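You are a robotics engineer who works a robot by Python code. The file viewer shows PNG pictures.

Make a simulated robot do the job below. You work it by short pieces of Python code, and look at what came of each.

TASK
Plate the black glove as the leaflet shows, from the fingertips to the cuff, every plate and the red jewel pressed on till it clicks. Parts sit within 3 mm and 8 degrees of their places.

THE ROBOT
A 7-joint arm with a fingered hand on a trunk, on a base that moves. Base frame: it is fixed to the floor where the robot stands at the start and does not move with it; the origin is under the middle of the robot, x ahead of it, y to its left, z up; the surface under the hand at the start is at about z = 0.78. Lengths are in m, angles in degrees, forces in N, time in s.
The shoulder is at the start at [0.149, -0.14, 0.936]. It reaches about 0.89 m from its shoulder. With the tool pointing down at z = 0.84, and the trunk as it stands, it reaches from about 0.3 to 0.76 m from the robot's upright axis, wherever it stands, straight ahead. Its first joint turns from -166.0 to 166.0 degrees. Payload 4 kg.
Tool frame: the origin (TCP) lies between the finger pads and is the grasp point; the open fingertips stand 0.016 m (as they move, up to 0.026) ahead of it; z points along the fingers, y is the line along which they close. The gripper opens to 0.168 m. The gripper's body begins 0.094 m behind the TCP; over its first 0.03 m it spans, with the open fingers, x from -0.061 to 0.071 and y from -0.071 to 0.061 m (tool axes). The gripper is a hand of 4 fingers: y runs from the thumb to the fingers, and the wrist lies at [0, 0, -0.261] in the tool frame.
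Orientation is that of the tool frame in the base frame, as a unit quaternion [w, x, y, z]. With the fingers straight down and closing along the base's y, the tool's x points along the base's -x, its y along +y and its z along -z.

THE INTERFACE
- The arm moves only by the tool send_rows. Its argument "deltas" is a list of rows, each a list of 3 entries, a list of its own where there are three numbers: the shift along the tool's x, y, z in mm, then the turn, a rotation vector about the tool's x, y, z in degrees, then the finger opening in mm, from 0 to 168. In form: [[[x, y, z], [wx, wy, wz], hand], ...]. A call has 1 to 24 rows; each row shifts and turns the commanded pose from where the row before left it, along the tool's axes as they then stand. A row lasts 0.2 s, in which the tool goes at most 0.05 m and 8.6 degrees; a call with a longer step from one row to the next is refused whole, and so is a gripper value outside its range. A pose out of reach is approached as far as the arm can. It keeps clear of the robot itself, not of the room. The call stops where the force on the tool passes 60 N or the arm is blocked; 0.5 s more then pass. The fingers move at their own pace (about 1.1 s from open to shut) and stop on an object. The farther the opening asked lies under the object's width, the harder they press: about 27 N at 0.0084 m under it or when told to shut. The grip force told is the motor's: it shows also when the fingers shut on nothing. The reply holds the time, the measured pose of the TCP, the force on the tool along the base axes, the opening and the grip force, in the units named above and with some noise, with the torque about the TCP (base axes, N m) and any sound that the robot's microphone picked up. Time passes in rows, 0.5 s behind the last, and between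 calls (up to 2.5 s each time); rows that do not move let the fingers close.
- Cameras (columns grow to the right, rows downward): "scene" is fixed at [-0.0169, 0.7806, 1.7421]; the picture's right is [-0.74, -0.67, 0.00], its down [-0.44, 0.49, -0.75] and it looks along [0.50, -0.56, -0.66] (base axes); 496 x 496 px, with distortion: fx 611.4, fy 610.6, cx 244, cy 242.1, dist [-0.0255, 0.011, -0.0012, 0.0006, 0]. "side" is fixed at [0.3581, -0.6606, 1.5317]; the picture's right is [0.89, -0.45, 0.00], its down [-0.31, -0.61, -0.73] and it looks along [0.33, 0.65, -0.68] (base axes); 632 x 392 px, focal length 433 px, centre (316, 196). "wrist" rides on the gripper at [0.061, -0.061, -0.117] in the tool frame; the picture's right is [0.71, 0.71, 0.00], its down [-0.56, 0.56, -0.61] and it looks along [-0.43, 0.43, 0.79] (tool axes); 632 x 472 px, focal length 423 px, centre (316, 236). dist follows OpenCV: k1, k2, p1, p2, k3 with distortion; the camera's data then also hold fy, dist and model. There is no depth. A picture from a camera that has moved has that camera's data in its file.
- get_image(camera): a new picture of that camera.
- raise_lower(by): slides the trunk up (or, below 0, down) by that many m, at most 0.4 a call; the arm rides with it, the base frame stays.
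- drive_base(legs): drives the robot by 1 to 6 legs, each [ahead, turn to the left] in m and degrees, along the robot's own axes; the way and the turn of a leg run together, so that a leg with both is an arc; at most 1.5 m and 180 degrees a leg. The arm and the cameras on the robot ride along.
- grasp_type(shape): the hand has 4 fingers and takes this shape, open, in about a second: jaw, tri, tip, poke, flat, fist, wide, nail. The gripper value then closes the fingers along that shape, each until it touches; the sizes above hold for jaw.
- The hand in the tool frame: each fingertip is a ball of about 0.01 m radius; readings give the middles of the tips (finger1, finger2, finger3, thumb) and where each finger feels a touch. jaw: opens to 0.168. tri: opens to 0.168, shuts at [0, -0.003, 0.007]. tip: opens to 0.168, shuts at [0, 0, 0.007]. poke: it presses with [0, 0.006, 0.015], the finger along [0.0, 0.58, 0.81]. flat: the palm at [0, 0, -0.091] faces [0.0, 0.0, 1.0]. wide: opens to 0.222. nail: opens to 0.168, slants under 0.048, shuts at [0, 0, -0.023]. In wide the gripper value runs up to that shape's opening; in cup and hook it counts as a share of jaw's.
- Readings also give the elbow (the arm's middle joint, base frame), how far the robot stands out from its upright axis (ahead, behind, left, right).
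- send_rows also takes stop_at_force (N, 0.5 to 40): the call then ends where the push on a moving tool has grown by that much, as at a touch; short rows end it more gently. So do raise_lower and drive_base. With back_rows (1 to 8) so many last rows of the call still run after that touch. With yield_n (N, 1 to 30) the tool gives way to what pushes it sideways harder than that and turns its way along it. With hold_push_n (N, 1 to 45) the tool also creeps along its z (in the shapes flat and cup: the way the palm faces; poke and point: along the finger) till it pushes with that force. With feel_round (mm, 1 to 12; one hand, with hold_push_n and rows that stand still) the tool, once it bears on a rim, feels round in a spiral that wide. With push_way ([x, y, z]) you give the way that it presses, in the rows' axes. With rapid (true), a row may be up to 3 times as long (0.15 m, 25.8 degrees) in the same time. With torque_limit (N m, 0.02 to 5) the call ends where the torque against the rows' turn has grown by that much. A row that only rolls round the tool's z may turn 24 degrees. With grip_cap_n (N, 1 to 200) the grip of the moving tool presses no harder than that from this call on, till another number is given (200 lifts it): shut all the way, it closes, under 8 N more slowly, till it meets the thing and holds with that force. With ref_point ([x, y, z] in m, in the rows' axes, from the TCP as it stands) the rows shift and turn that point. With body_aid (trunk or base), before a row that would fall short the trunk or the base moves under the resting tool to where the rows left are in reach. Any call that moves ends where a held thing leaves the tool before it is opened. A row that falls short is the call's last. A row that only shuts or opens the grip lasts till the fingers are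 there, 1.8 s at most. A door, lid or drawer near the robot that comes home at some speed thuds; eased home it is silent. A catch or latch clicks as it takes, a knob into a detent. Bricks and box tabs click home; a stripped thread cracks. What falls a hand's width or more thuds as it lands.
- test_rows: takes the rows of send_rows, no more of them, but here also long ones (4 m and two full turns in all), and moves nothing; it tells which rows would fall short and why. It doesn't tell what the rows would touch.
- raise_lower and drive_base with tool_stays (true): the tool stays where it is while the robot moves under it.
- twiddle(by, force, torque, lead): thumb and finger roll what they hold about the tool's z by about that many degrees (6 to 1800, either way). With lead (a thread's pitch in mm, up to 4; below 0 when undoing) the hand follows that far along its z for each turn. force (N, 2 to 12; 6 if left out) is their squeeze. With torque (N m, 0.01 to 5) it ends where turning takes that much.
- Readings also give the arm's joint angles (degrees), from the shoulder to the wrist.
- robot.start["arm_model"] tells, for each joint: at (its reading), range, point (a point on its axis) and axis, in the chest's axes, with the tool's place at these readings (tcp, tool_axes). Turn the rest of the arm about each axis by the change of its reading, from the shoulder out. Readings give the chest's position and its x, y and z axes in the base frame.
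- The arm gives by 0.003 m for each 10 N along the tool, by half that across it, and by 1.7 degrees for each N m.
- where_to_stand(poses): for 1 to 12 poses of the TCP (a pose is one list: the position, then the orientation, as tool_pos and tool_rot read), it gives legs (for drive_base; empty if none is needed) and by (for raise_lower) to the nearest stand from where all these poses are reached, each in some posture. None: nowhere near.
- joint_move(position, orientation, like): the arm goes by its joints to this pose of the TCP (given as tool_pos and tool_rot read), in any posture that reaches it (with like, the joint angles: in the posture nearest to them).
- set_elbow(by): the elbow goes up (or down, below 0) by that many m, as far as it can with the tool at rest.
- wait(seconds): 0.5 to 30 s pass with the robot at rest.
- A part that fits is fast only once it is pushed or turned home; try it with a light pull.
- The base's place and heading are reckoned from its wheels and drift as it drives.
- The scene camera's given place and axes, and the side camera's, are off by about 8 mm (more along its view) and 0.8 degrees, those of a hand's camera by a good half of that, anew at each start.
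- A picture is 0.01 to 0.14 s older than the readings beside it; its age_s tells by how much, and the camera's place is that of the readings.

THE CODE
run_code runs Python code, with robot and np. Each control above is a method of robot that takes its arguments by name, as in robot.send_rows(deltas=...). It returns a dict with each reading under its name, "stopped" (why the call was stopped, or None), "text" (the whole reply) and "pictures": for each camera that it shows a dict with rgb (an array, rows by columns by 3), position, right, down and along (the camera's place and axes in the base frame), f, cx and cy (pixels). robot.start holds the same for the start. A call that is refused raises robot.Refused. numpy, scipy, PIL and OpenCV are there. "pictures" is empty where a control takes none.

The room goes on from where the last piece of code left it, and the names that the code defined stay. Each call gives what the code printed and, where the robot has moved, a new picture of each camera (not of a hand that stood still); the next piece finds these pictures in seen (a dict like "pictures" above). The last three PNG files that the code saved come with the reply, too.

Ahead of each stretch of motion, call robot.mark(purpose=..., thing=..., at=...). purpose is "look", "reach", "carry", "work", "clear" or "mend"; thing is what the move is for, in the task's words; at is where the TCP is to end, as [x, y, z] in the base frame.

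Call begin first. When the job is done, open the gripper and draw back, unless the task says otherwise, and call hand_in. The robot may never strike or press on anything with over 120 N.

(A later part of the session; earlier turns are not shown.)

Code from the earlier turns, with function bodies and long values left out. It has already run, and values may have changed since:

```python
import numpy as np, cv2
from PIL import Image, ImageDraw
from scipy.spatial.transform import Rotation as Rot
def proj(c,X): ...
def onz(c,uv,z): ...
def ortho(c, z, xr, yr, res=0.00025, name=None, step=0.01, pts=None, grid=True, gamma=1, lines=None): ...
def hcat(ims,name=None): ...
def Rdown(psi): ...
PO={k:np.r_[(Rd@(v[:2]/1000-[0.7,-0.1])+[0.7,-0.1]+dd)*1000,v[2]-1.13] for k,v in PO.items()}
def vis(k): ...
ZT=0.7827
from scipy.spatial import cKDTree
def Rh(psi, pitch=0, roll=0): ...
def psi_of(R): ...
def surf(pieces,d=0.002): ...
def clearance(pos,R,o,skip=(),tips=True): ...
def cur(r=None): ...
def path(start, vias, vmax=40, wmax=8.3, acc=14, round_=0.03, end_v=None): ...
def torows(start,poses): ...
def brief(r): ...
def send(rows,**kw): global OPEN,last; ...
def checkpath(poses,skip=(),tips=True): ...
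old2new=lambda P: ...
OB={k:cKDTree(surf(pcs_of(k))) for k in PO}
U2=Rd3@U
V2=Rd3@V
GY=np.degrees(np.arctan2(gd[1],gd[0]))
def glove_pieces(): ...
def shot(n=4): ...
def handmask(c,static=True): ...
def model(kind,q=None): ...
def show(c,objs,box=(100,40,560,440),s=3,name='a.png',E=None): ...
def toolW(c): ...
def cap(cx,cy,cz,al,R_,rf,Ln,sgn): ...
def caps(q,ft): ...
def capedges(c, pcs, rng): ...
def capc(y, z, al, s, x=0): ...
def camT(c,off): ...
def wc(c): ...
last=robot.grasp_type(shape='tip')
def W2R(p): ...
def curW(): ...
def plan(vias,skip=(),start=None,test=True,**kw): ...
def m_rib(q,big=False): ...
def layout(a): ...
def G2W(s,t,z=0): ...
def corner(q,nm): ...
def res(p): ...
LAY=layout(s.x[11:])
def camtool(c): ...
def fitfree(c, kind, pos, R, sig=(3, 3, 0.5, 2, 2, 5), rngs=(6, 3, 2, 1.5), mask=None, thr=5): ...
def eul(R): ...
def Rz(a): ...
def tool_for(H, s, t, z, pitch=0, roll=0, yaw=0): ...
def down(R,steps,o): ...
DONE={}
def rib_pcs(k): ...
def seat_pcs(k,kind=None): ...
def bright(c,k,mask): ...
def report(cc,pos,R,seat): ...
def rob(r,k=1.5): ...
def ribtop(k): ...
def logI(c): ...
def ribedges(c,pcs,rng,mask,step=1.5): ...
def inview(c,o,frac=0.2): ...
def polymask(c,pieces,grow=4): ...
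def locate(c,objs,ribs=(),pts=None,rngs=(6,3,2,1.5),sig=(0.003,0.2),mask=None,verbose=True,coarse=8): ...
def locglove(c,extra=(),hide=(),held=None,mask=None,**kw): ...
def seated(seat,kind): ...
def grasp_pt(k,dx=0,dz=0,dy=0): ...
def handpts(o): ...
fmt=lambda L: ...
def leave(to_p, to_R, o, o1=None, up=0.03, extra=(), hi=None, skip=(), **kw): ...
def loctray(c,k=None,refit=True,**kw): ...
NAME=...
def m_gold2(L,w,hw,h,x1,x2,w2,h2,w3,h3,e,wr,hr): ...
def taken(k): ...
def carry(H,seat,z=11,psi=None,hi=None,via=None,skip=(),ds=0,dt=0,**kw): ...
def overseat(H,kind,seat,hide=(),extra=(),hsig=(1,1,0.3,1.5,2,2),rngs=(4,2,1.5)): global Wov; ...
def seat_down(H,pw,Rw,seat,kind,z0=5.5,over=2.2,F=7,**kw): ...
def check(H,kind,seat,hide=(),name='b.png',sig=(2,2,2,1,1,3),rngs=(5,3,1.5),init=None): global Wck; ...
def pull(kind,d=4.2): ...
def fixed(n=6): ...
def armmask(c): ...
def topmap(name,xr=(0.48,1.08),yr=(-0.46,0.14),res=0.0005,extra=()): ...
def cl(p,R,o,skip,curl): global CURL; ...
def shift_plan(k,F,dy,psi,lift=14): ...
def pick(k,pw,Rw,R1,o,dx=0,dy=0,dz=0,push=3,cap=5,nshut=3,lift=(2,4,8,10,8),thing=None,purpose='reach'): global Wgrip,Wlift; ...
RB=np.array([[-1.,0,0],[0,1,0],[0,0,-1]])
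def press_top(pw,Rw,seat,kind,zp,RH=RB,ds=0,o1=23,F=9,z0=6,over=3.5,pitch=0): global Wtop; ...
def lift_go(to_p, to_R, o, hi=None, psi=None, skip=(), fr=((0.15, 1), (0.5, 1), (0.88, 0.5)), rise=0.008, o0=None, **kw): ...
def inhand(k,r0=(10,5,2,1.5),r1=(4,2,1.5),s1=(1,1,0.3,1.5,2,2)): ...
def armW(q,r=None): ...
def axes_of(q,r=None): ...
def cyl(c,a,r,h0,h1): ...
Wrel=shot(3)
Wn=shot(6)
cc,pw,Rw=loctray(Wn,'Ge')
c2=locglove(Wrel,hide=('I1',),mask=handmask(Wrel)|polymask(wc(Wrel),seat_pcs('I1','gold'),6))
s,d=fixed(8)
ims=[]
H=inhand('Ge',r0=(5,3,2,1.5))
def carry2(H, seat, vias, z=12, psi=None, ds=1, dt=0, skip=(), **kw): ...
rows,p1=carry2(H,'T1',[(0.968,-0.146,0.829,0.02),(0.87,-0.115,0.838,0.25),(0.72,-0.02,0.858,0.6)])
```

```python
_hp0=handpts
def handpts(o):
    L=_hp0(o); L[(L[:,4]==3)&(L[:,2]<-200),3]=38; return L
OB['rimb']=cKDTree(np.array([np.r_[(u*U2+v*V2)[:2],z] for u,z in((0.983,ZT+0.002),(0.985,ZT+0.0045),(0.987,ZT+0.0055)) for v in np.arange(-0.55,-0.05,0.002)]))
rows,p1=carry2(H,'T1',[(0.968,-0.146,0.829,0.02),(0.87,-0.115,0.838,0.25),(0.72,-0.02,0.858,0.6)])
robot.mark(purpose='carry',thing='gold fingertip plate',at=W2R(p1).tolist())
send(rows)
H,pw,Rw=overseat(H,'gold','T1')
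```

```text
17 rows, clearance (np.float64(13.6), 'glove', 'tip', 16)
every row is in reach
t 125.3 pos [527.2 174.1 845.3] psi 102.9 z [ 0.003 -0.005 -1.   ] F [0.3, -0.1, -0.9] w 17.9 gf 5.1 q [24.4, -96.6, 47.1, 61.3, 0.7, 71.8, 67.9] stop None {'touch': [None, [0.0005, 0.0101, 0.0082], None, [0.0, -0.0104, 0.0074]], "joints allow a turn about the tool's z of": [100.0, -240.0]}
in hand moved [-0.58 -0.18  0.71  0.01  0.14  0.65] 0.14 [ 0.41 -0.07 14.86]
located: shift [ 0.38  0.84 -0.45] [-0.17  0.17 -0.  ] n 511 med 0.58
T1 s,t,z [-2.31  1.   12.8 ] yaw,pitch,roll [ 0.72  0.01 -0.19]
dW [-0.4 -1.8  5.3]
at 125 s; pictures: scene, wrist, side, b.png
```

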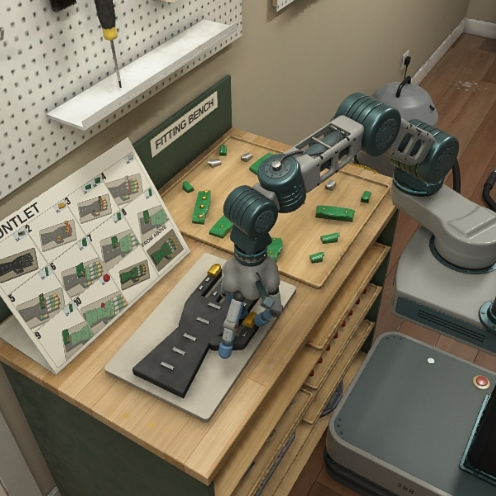

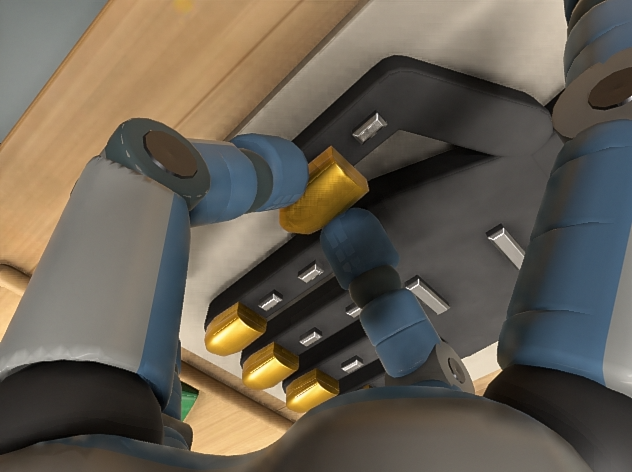

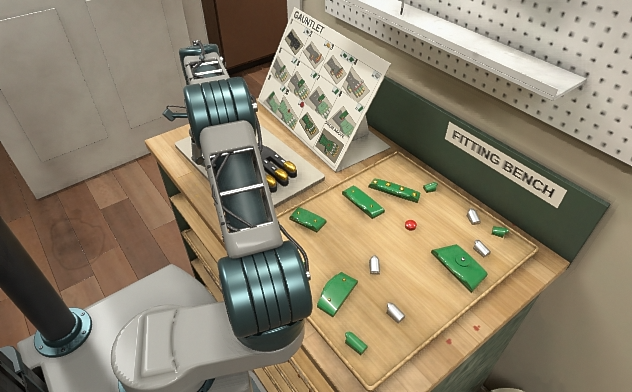

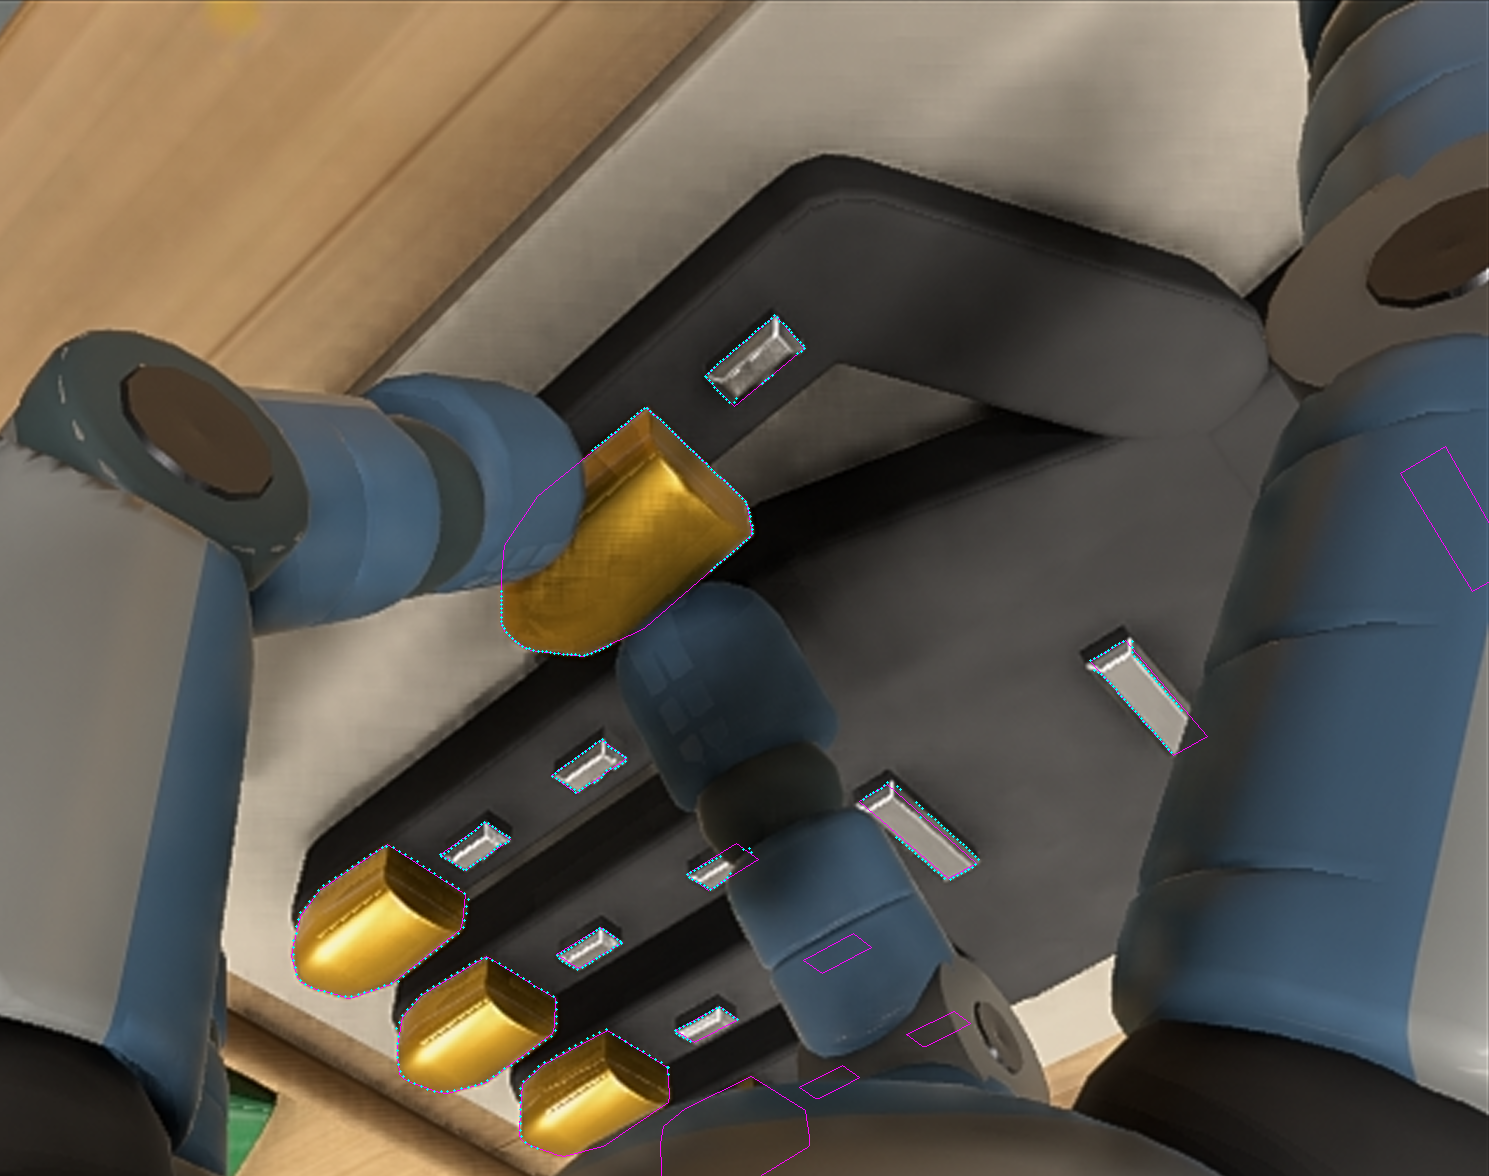

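```python
ok=seat_down(H,pw,Rw,'T1','gold',z0=5.5,over=2.4,F=7); print(ok)
if ok: pull('gold')
pw,Rw,a,b=check(H,'gold','T1',sig=(2,2,0.3,0.3,0.3,2),rngs=(3,2,1.5))
```

```text
3 rows, clearance (np.float64(6.7), 'glove', 'tip', 2)
t 127.6 pos [527.1 171.9 834.2] psi 101.8 z [ 0.011  0.004 -1.   ] F [-1.2, 0.6, 3.1] w 17.9 gf 4.6 q [25.6, -98.1, 47.7, 62.9, 1.4, 69.1, 68.4] stop None {'touch': [None, [-0.0005, 0.0099, 0.0077], None, [-0.0001, -0.0099, 0.0066]], "joints allow a turn about the tool's z of": [100.0, -240.0], 'heard': 'snap'}
True
t 128.5 pos [526.  172.5 834.5] psi 101.8 z [ 0.008  0.001 -1.   ] F [-1.8, 0.7, -1.9] w 17.9 gf 5.4 q [25.4, -97.9, 47.5, 62.9, 1.4, 69.4, 68.5] stop None {'mean force': [-0.81, 1.35, -0.89], 'touch': [None, [0.0002, 0.0086, 0.0084], None, [-0.0003, -0.0097, 0.0084]], "joints allow a turn about the tool's z of": [100.0, -240.0]}
located: shift [0.43 0.24 0.56] [-0.07  0.08 -0.02] n 452 med 0.62
seen T1 s,t,z [-0.2  -0.13  0.05] yaw,pitch,roll [-0.59  0.07 -0.01]
as held T1 s,t,z [-0.28 -0.09  1.03] yaw,pitch,roll [-0.33  0.23  0.08]
at 129 s; pictures: scene, wrist, side, b.png
```

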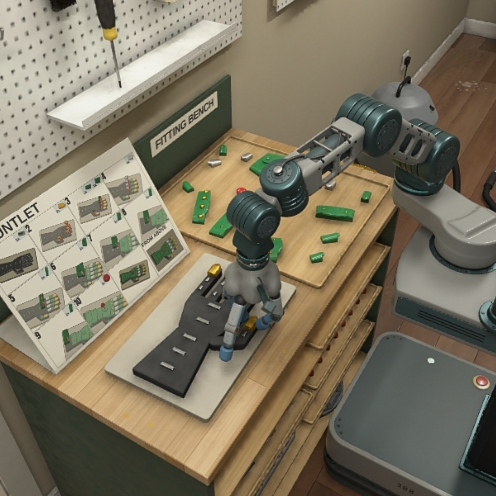

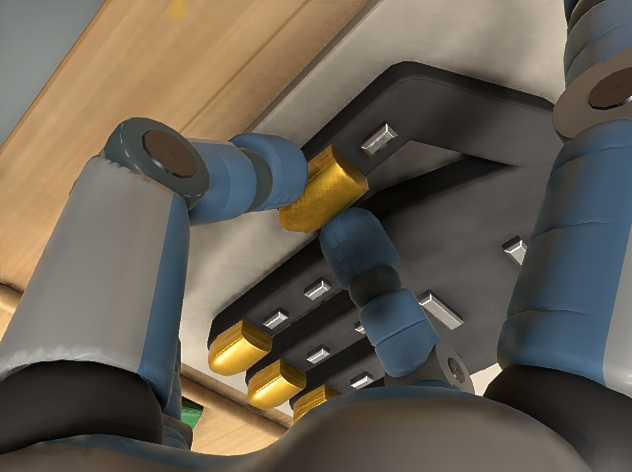

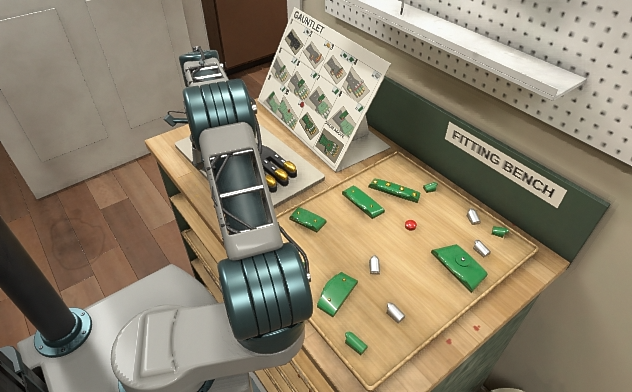

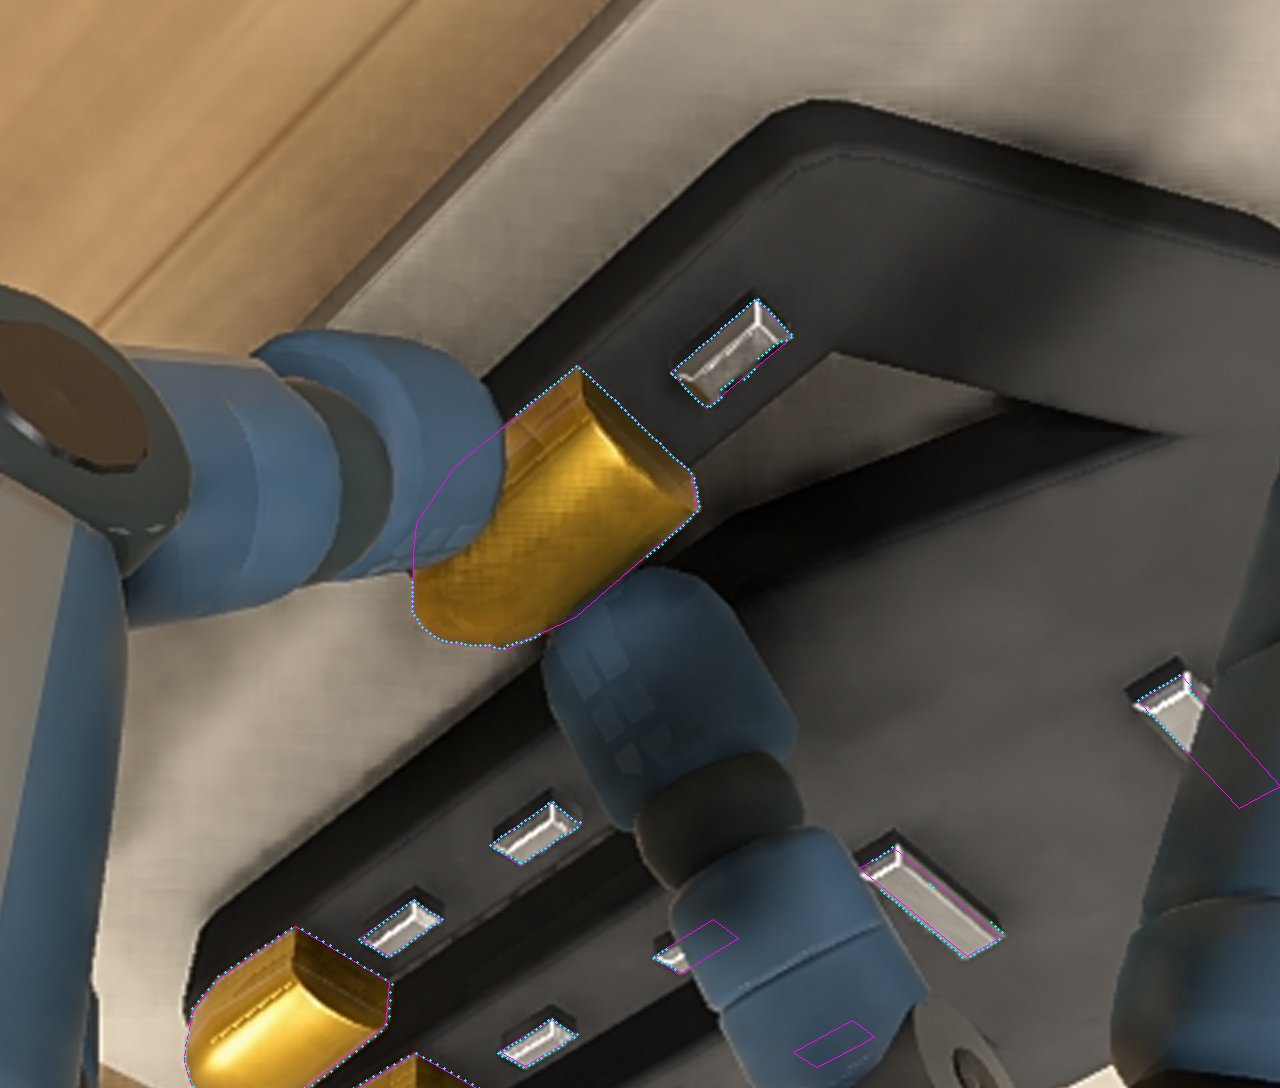

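```python
seated('T1','gold')
def with_seated(dct,f):
    for s_,k_ in dct.items(): OB['on'+s_]=cKDTree(surf(seat_pcs(s_,k_)))
    try: return f()
    finally:
        for s_ in dct:
            if s_ not in DONE: del OB['on'+s_]
CURL=2
def tab(seat,rolls,dxs=(0,-3,-5),hz=15.3,z=0):
    for dx in dxs:
        Hh=(np.array([dx,0,hz])/1000,RB)   # part centre in tool: tool x = rear, so a grip behind the centre puts the centre at -x
        print(seat,'dx',dx,[(r,fmt(clearance(*tool_for(Hh,*LAY[seat],z,roll=r),18,skip=('glove','ribs')))[0]) for r in rolls])
tab('R2',(0,))
with_seated({'R2':'long'},lambda:(tab('M2',(0,4,7)),tab('P2',(0,-4,-7))))
with_seated({'I2':'short'},lambda:(tab('M2',(0,-4,-7)),))
tab('I2',(0,))
for k in('gl1','gl2','gs1'):
    for op in(0,180):
        R=Rh(PO[k][2]+op); CURL=0; print(k,round((PO[k][2]+op)%360),fmt(clearance(grasp_pt(k,-3),R,31,skip=(k,'tray')))[:2],fmt([cl(grasp_pt(k,-3),R,19,(k,'tray'),1),cl(grasp_pt(k,-3,6),R,19,(k,'tray'),2)]))
```

```text
R2 dx 0 [(0, (-1.1, 'onP1', 'tip'))]
R2 dx -3 [(0, (1.4, 'onP1', 'tip'))]
R2 dx -5 [(0, (3.2, 'onP1', 'tip'))]
M2 dx 0 [(0, (-5.8, 'onR2', 'tip')), (4, (-4.1, 'onR2', 'tip')), (7, (-3.1, 'onR2', 'tip'))]
M2 dx -3 [(0, (-5.5, 'onR2', 'tip')), (4, (-4.0, 'onR2', 'tip')), (7, (-3.0, 'onR2', 'tip'))]
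M2 dx -5 [(0, (-5.3, 'onR2', 'tip')), (4, (-3.9, 'onR2', 'tip')), (7, (-2.9, 'onR2', 'tip'))]
P2 dx 0 [(0, (-5.2, 'onR2', 'tip')), (-4, (-3.9, 'onR2', 'tip')), (-7, (-2.9, 'onR2', 'tip'))]
P2 dx -3 [(0, (-5.1, 'onR2', 'tip')), (-4, (-3.7, 'onR2', 'tip')), (-7, (-2.7, 'onR2', 'tip'))]
P2 dx -5 [(0, (-5.0, 'onR2', 'tip')), (-4, (-3.7, 'onR2', 'tip')), (-7, (-2.6, 'onR2', 'tip'))]
M2 dx 0 [(0, (-6.3, 'onI2', 'tip')), (-4, (-4.3, 'onI2', 'tip')), (-7, (-3.2, 'onI2', 'tip'))]
M2 dx -3 [(0, (-6.0, 'onI2', 'tip')), (-4, (-4.1, 'onI2', 'tip')), (-7, (-3.1, 'onI2', 'tip'))]
M2 dx -5 [(0, (-5.7, 'onI2', 'tip')), (-4, (-4.0, 'onI2', 'tip')), (-7, (-3.0, 'onI2', 'tip'))]
I2 dx 0 [(0, (6.0, 'onI1', 'tip'))]
I2 dx -3 [(0, (8.5, 'onI1', 'tip'))]
I2 dx -5 [(0, (10.2, 'onI1', 'tip'))]
gl1 231 [(0.6, 'cA', 'idle'), (19.2, 'tray', 'idle')] [(-6.9, 'cA', 'idle'), (-1.7, 'cA', 'idle')]
gl1 51 [(0.6, 'cA', 'idle'), (19.2, 'tray', 'idle')] [(-6.9, 'cA', 'idle'), (-1.7, 'cA', 'idle')]
gl2 110 [(14.4, 'cB', 'idle'), (19.2, 'tray', 'idle')] [(5.8, 'cB', 'idle'), (4.4, 'cB', 'idle')]
gl2 290 [(14.4, 'cB', 'idle'), (19.2, 'tray', 'idle')] [(5.8, 'cB', 'idle'), (4.4, 'cB', 'idle')]
gs1 233 [(14.9, 'rim', 'idle'), (19.2, 'tray', 'idle')] [(5.8, 'rim', 'idle'), (3.8, 'rim', 'idle')]
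gs1 53 [(14.9, 'rim', 'idle'), (19.2, 'tray', 'idle')] [(5.8, 'rim', 'idle'), (3.8, 'rim', 'idle')]
at 129 s; pictures: none, as the robot has not moved
```

```python
ortho(s,ZT+0.004,(0.42,0.70),(-0.42,0.02),res=0.0004,name='a.png',step=0.02)
for pit in(0,3,4,5,6):
    R=Rh(PO['gl1'][2]+180,pit); g=grasp_pt('gl1',-2)
    out=[]
    for o,cu,dz in((31,0,0),(19,1,0),(19,2,6)):
        CURL=cu; L=clearance(g+[0,0,dz/1000],R,o,skip=('gl1',)); out.append(fmt(L[:2]))
    print(pit,out, (g-R[:,0]*0.123).round(3),(g-R[:,0]*0.103).round(3))
```

```text
0 [[(0.5, 'cA', 'idle'), (19.2, 'tray', 'idle')], [(-6.3, 'cA', 'idle'), (11.2, 'tray', 'idle')], [(-1.1, 'cA', 'idle'), (9.2, 'tray', 'idle')]] [ 0.496 -0.26   0.798] [ 0.508 -0.244  0.798]
3 [[(6.6, 'cA', 'idle'), (12.8, 'tray', 'idle')], [(-0.9, 'cA', 'idle'), (5.2, 'tray', 'idle')], [(3.5, 'cA', 'idle'), (3.9, 'tray', 'idle')]] [ 0.496 -0.26   0.792] [ 0.508 -0.244  0.793]
4 [[(8.7, 'cA', 'idle'), (10.6, 'tray', 'idle')], [(1.0, 'cA', 'idle'), (3.2, 'tray', 'idle')], [(2.1, 'tray', 'idle'), (5.1, 'cA', 'idle')]] [ 0.496 -0.259  0.79 ] [ 0.508 -0.244  0.791]
5 [[(8.5, 'tray', 'idle'), (10.7, 'cA', 'idle')], [(1.2, 'tray', 'idle'), (3.0, 'cA', 'idle')], [(0.3, 'tray', 'idle'), (6.8, 'cA', 'idle')]] [ 0.496 -0.259  0.788] [ 0.508 -0.244  0.789]
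6 [[(6.3, 'tray', 'idle'), (12.8, 'cA', 'idle')], [(-0.8, 'tray', 'idle'), (4.9, 'cA', 'idle')], [(-1.5, 'tray', 'idle'), (8.2, 'cA', 'idle')]] [ 0.496 -0.259  0.786] [ 0.509 -0.244  0.788]
at 129 s; pictures: a.png
```

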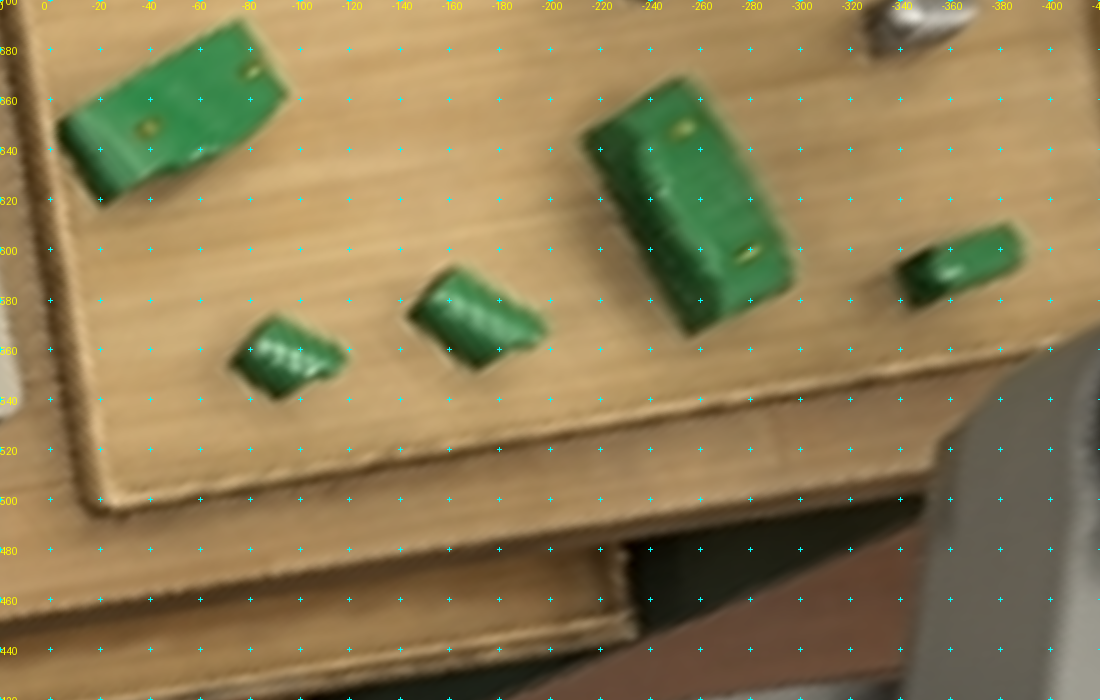

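```python
OB['rimn']=cKDTree(np.array([np.r_[(u*U2+v*V2)[:2],z] for u,z in((0.491,ZT+0.002),(0.489,ZT+0.0045),(0.487,ZT+0.0055),(0.484,ZT+0.003)) for v in np.arange(-0.52,-0.10,0.002)]))
CURL=0
R1=Rh(PO['gl1'][2]+180,5,0); to=grasp_pt('gl1',-3,20)
p0=curW()[0]
ex=[(np.r_[(p0*0.55+to*0.45)[:2],0.858],Rh(79,2.5),31),(np.r_[(p0*0.25+to*0.75)[:2],0.850],Rh(63,4),31),(np.r_[(p0*0.04+to*0.96)[:2],0.834],R1,31)]
rows=leave(to,R1,31,o1=24,up=0.028,hi=0.856,extra=ex,skip=('onT1','glove','ribs'))
robot.mark(purpose='reach',thing='long green finger plate',at=W2R(to).tolist())
send(rows)
Wn=shot(6); cc,pw,Rw=loctray(Wn,'gl1')
show(cc,cc['objs'],(0,0,632,472),2.2,'a.png',cc['E']); print(PO['gl1'])
```

```text
12 rows, clearance (np.float64(15.7), 'gl1', 'tip', 11)
every row is in reach
t 132.1 pos [ 575.6 -164.6  826.1] psi 50.9 z [ 0.057  0.067 -0.996] F [0.1, -0.2, -0.8] w 30.4 gf 0.0 q [76.8, -117.4, 12.8, 121.7, -0.2, 40.4, 89.0] stop None {"joints allow a turn about the tool's z of": [90.0, -260.0]}
located: shift [ 0.88 -0.5  -1.03] [-0.1  -0.06  0.11] n 235 med 0.51
gl1 moved by [-0.31  0.01 -0.22] err 0.27 150
tool [ 576.  -164.   820.4] 51.0 [ 0.055  0.065 -0.996] dW [-0.4 -0.6  5.7]
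[ 572.1319 -165.5339 -129.322 ]
at 132 s; pictures: scene, wrist, side, a.png
```

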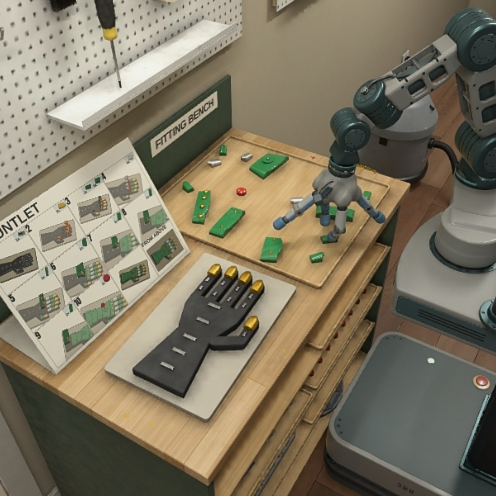

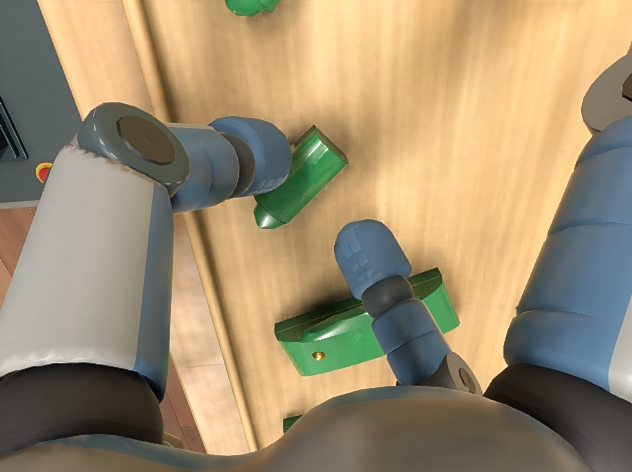

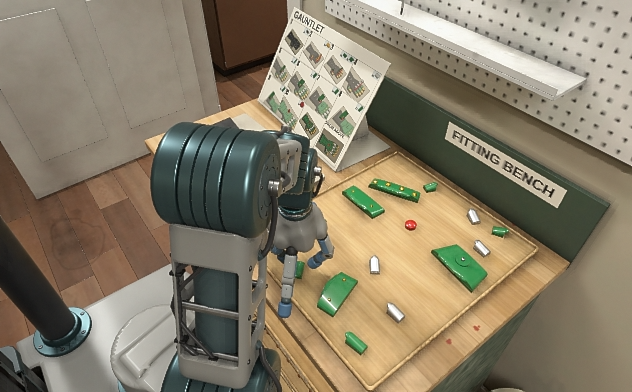

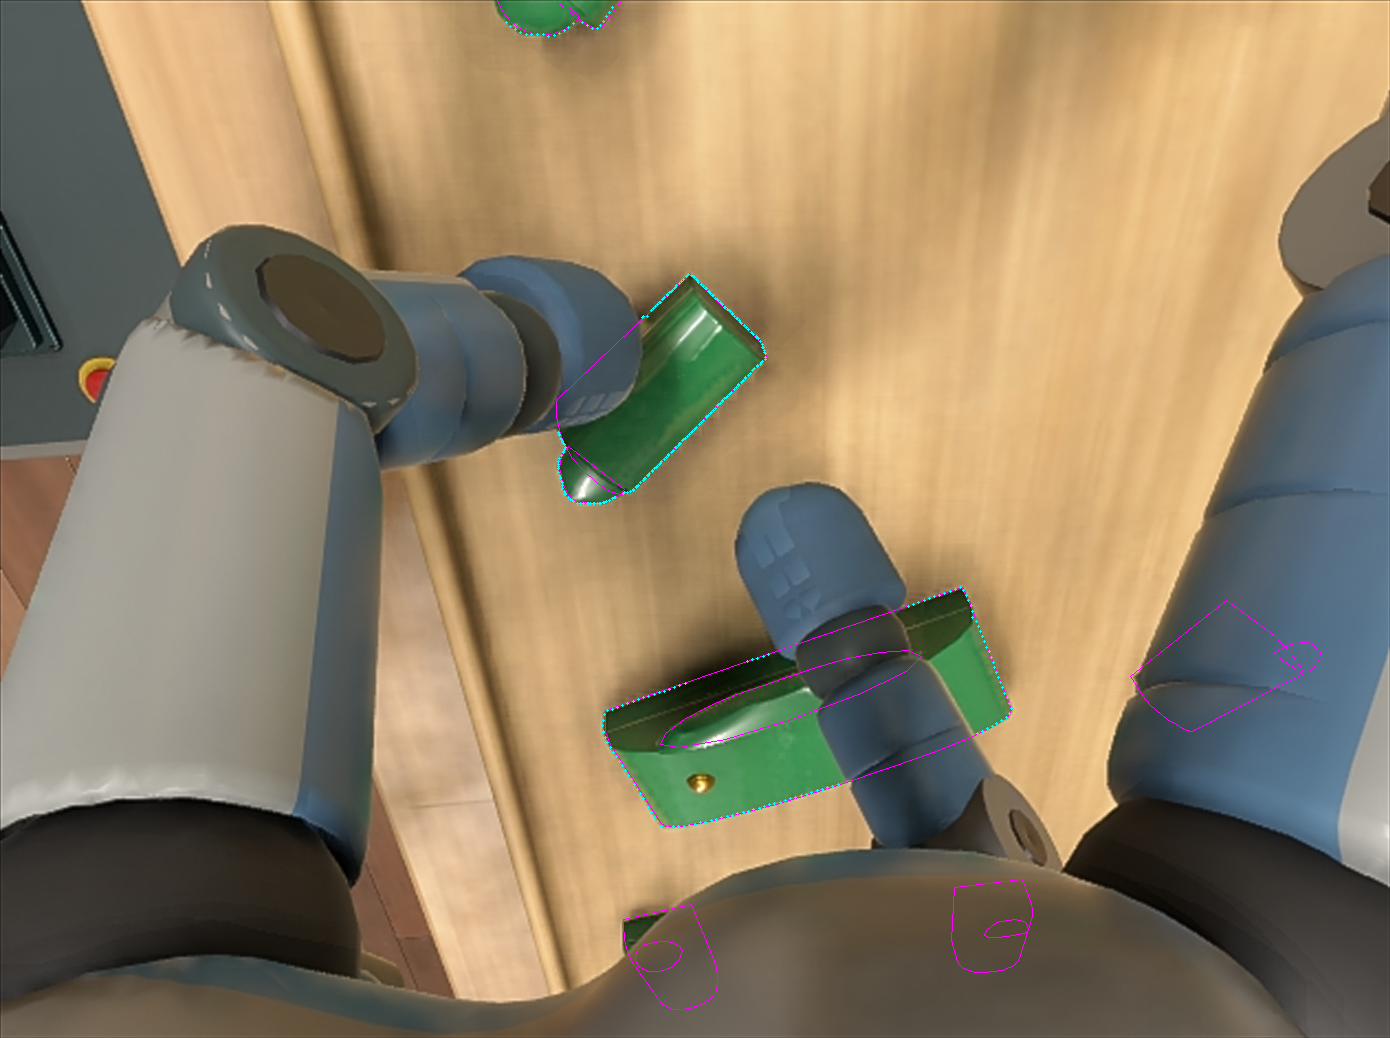

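```python
CURL=0
pick('gl1',pw,Rw,Rh(PO['gl1'][2]+180,5,0),31,dx=-2,nshut=2,lift=(2,5,8,10,8))
H=inhand('gl1',r0=(5,3,2,1.5)); print(eul(RB.T@H[1]))
```

```text
4 rows, clearance (np.float64(9.5), 'tray', 'idle', 3)
t 133.1 pos [ 573.  -162.3  804.5] psi 50.9 z [ 0.057  0.067 -0.996] F [0.8, 1.7, 2.1] w 30.4 gf 0.1 q [76.6, -117.7, 15.5, 123.2, -0.1, 36.2, 89.4] stop None {'touch': [None, [-0.0067, 0.026, 0.0178], None, [-0.0062, -0.0259, 0.0186]], "joints allow a turn about the tool's z of": [90.0, -260.0]}
t 134.7 pos [ 572.5 -162.4  804.9] psi 50.7 z [ 0.054  0.068 -0.996] F [-0.8, -0.3, 3.5] w 14.5 gf 4.9 q [76.6, -117.7, 15.4, 123.2, -0.2, 36.3, 89.4] stop None {'mean force': [-0.28, 0.58, 3.3], 'touch': [None, [-0.0024, 0.0145, 0.0133], None, [-0.0023, -0.0141, 0.0135]], "joints allow a turn about the tool's z of": [90.0, -260.0]}
[[0.124, 0.0004, -0.0124], [-0.0002, 0.0183, 0.0075], [-0.124, -0.0002, -0.0125], [0.0, -0.0172, 0.0071]]
t 136.1 pos [ 572.4 -164.   837.8] psi 50.7 z [ 0.057  0.067 -0.996] F [-0.3, -0.1, 0.1] w 15.2 gf 4.3 q [76.0, -117.3, 10.6, 122.1, -0.1, 42.4, 89.5] stop None {'touch': [None, [0.0003, 0.0099, 0.0087], None, [0.0004, -0.0096, 0.0086]], "joints allow a turn about the tool's z of": [80.0, -260.0]}
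[[0.1033, 0.0, 0.0029], [-0.0003, 0.017, 0.007], [-0.1021, 0.0003, 0.0026], [-0.0001, -0.016, 0.0069]]
located: shift [-0.14 -0.71  1.01] [-0.06 -0.02 -0.1 ] n 134 med 0.44
on tray [-0.35  0.81  0.01  0.04  0.05 -0.78] 0.39 146 [-3.52  1.26 16.74]
lifted [ 0.07 -0.31  0.73  1.06 -0.11  0.45] 0.22 129 [-3.53  0.95 16.01]
[-0.41 -4.97  1.13]
at 136 s; pictures: scene, wrist, side, a.png
```

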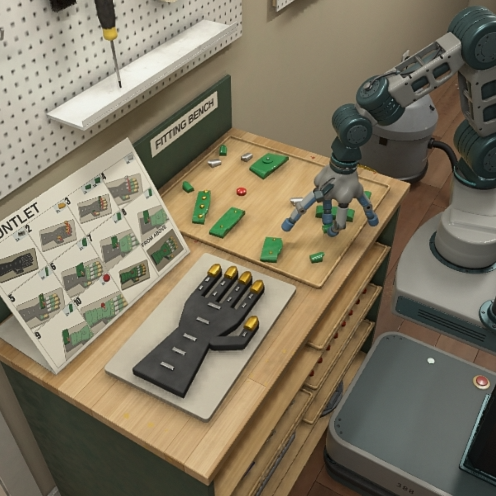

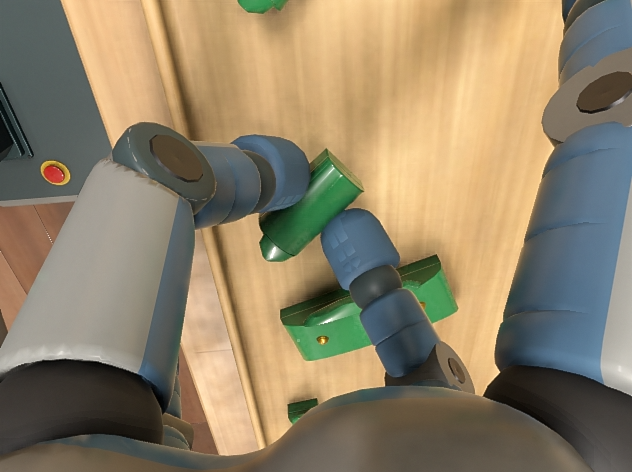

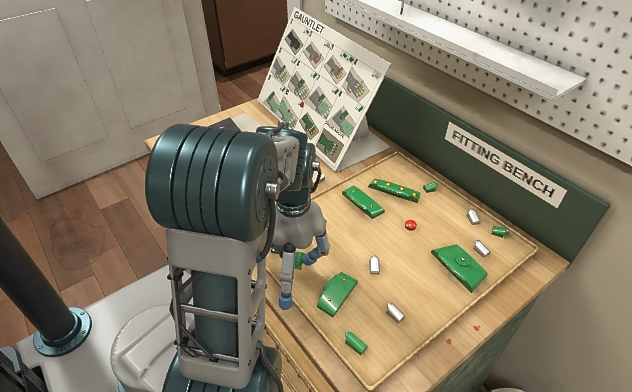

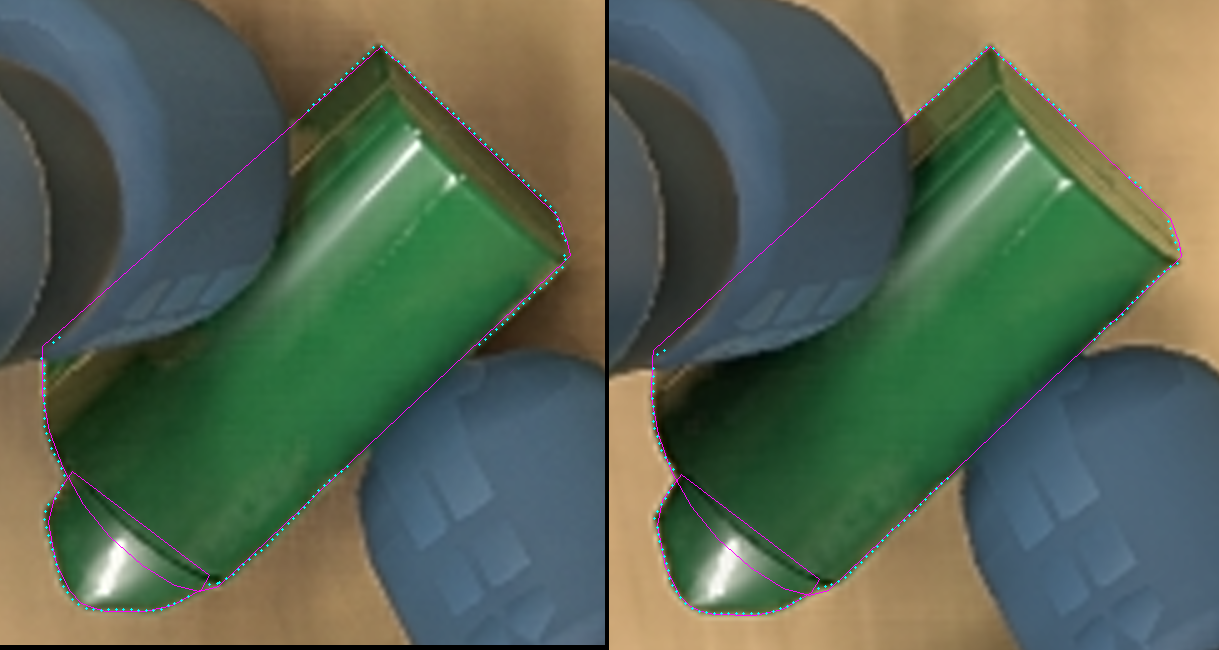

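```python
taken('gl1'); CURL=2
p0=curW()[0]; pt=G2W(*LAY['M2'])
f=lambda a:(p0*(1-a)+pt*a)[:2]
rows,p1=carry2(H,'M2',[(*f(0.1),0.850,0.1),(*f(0.4),0.866,0.45),(*f(0.7),0.866,0.8)],z=17,ds=-0.5)
robot.mark(purpose='carry',thing='long green finger plate',at=W2R(p1).tolist())
send(rows)
H,pw,Rw=overseat(H,'long','M2')
```

```text
11 rows, clearance (np.float64(11.7), 'onI1', 'tip', 10)
every row is in reach
t 138.7 pos [611.9 123.4 848.5] psi 101.9 z [-0.035  0.08  -0.996] F [-1.0, 0.2, -1.1] w 15.0 gf 5.1 q [30.7, -88.1, 39.9, 73.4, -8.5, 63.1, 62.2] stop None {'touch': [None, [0.0004, 0.0101, 0.0079], None, [-0.0001, -0.0093, 0.0091]], "joints allow a turn about the tool's z of": [110.0, -300.0]}
in hand moved [-0.72 -0.54  1.31  0.16  1.63  0.57] 0.2 [-2.7   0.39 14.78]
located: shift [ 0.94 -0.67 -0.99] [-0.02  0.1   0.16] n 585 med 0.5
M2 s,t,z [-2.32  1.68 17.32] yaw,pitch,roll [ 0.43  1.54 -0.14]
dW [-1.3 -0.4  3.9]
at 139 s; pictures: scene, wrist, side, b.png
```

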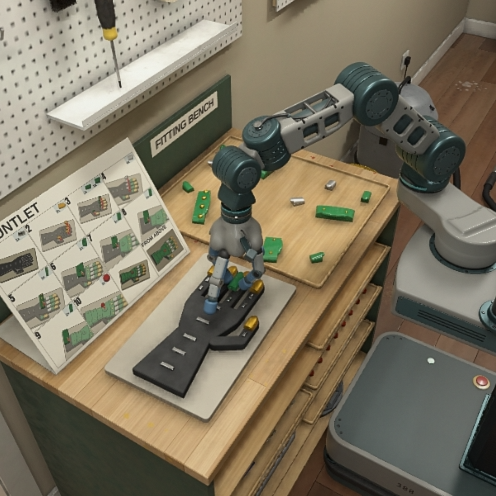

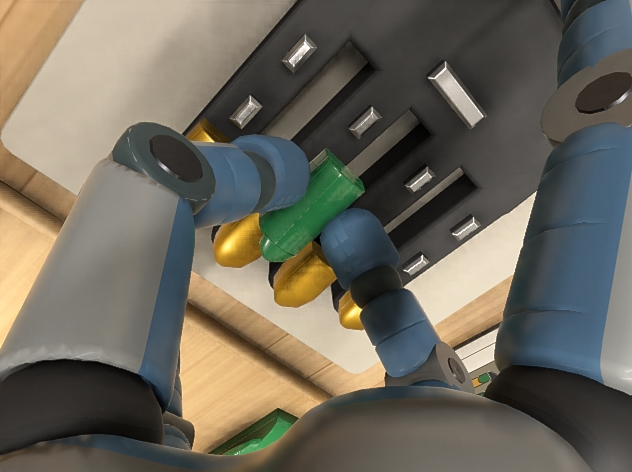

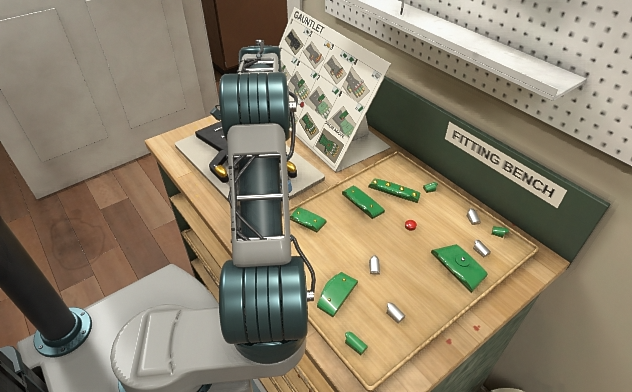

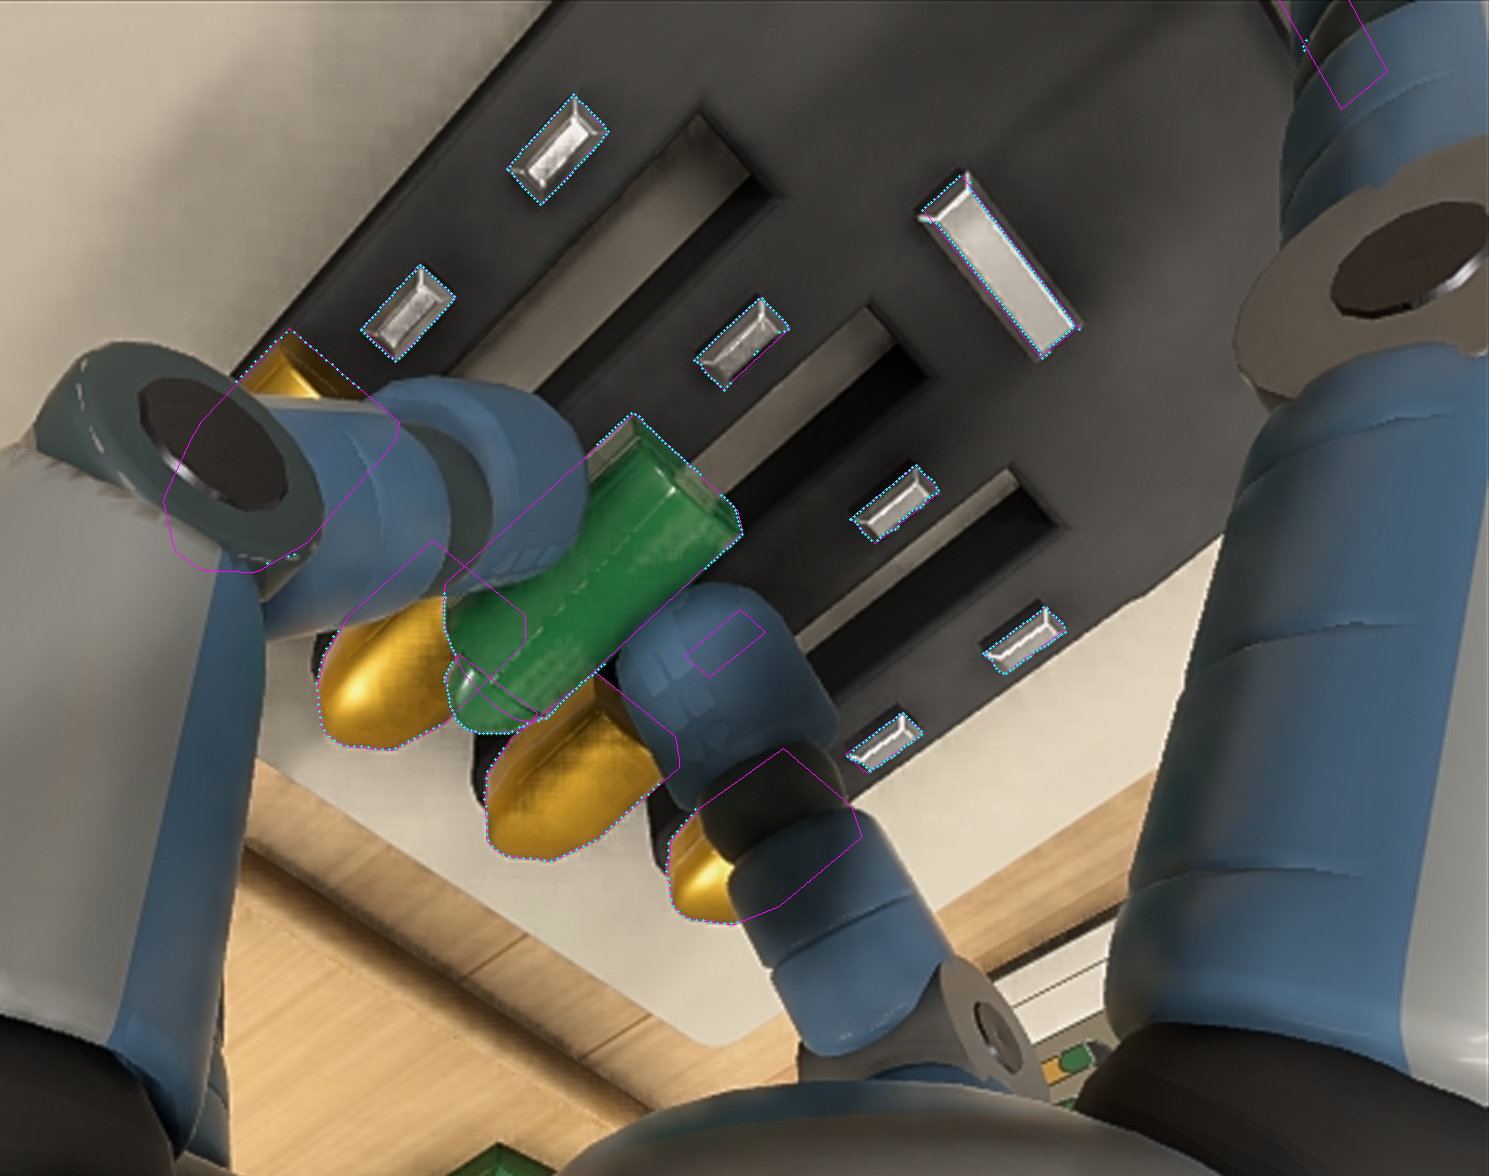

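```python
def seat_down(H,pw,Rw,seat,kind,z0=5.5,over=2.4,F=7,ds=0,dt=0,zv=None,step=1.2,**kw):
    s_,t_=LAY[seat][0]+ds,LAY[seat][1]+dt
    p1,R1=tool_for(H,s_,t_,z0,**kw); v=[(p1,R1,0)]
    if zv: v=[(tool_for(H,s_,t_,zv,**kw)[0],R1,0)]+v
    rows=plan(v,start=(pw,Rw,0),acc=3,test=False,round_=0.002); n=int(np.ceil((z0+over)/step))
    robot.mark(purpose='carry',thing=NAME[kind],at=W2R(p1-[0,0,z0/1000]).tolist())
    send(rows+down(R1,[(z0+over)/n]*n,0),stop_at_force=F); return 'snap' in str(last.get('heard',''))
ok=seat_down(H,pw,Rw,'M2','long',zv=13,ds=-0.2); print(ok)
if ok: pull('long')
pw,Rw,a,b=check(H,'long','M2',sig=(2,2,0.5,0.5,0.5,2),rngs=(3,2,1.5))
```

```text
5 rows, clearance (np.float64(2.4), 'onI1', 'tip', 4)
t 141.8 pos [611.2 121.6 832.8] psi 101.9 z [-0.03   0.058 -0.998] F [0.9, -1.0, 3.3] w 15.9 gf 4.7 q [30.3, -88.8, 41.2, 74.4, -6.1, 61.8, 61.0] stop stopped in row 12: the force on the tool changed by as much as was asked; the commanded pose now lies on the row's line, as far along as the tool got {'touch': [None, [0.0004, 0.0104, 0.0086], None, [-0.0004, -0.009, 0.0075]], "joints allow a turn about the tool's z of": [110.0, -230.0], 'heard': 'snap', 'stopped in row 12': "the force on the tool changed by as much as was asked; the commanded pose now lies on the row's line, as far along as the tool got"}
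True
t 142.9 pos [612.  119.8 837.5] psi 101.8 z [-0.032  0.059 -0.998] F [-0.4, 0.2, 1.5] w 15.2 gf 5.1 q [30.3, -88.6, 40.8, 74.3, -6.2, 62.3, 61.0] stop None {'mean force': [-0.75, 0.42, 0.73], 'touch': [None, [-0.0016, 0.0092, 0.0103], None, [-0.0011, -0.0092, 0.0116]], "joints allow a turn about the tool's z of": [110.0, -230.0]}
located: shift [1.45 0.21 0.66] [0.01 0.22 0.22] n 623 med 0.51
seen M2 s,t,z [-0.51 -0.48  1.97] yaw,pitch,roll [-0.05  0.09  0.09]
as held M2 s,t,z [ 0.07 -0.13  5.44] yaw,pitch,roll [0.36 0.27 0.15]
at 143 s; pictures: scene, wrist, side, b.png
```

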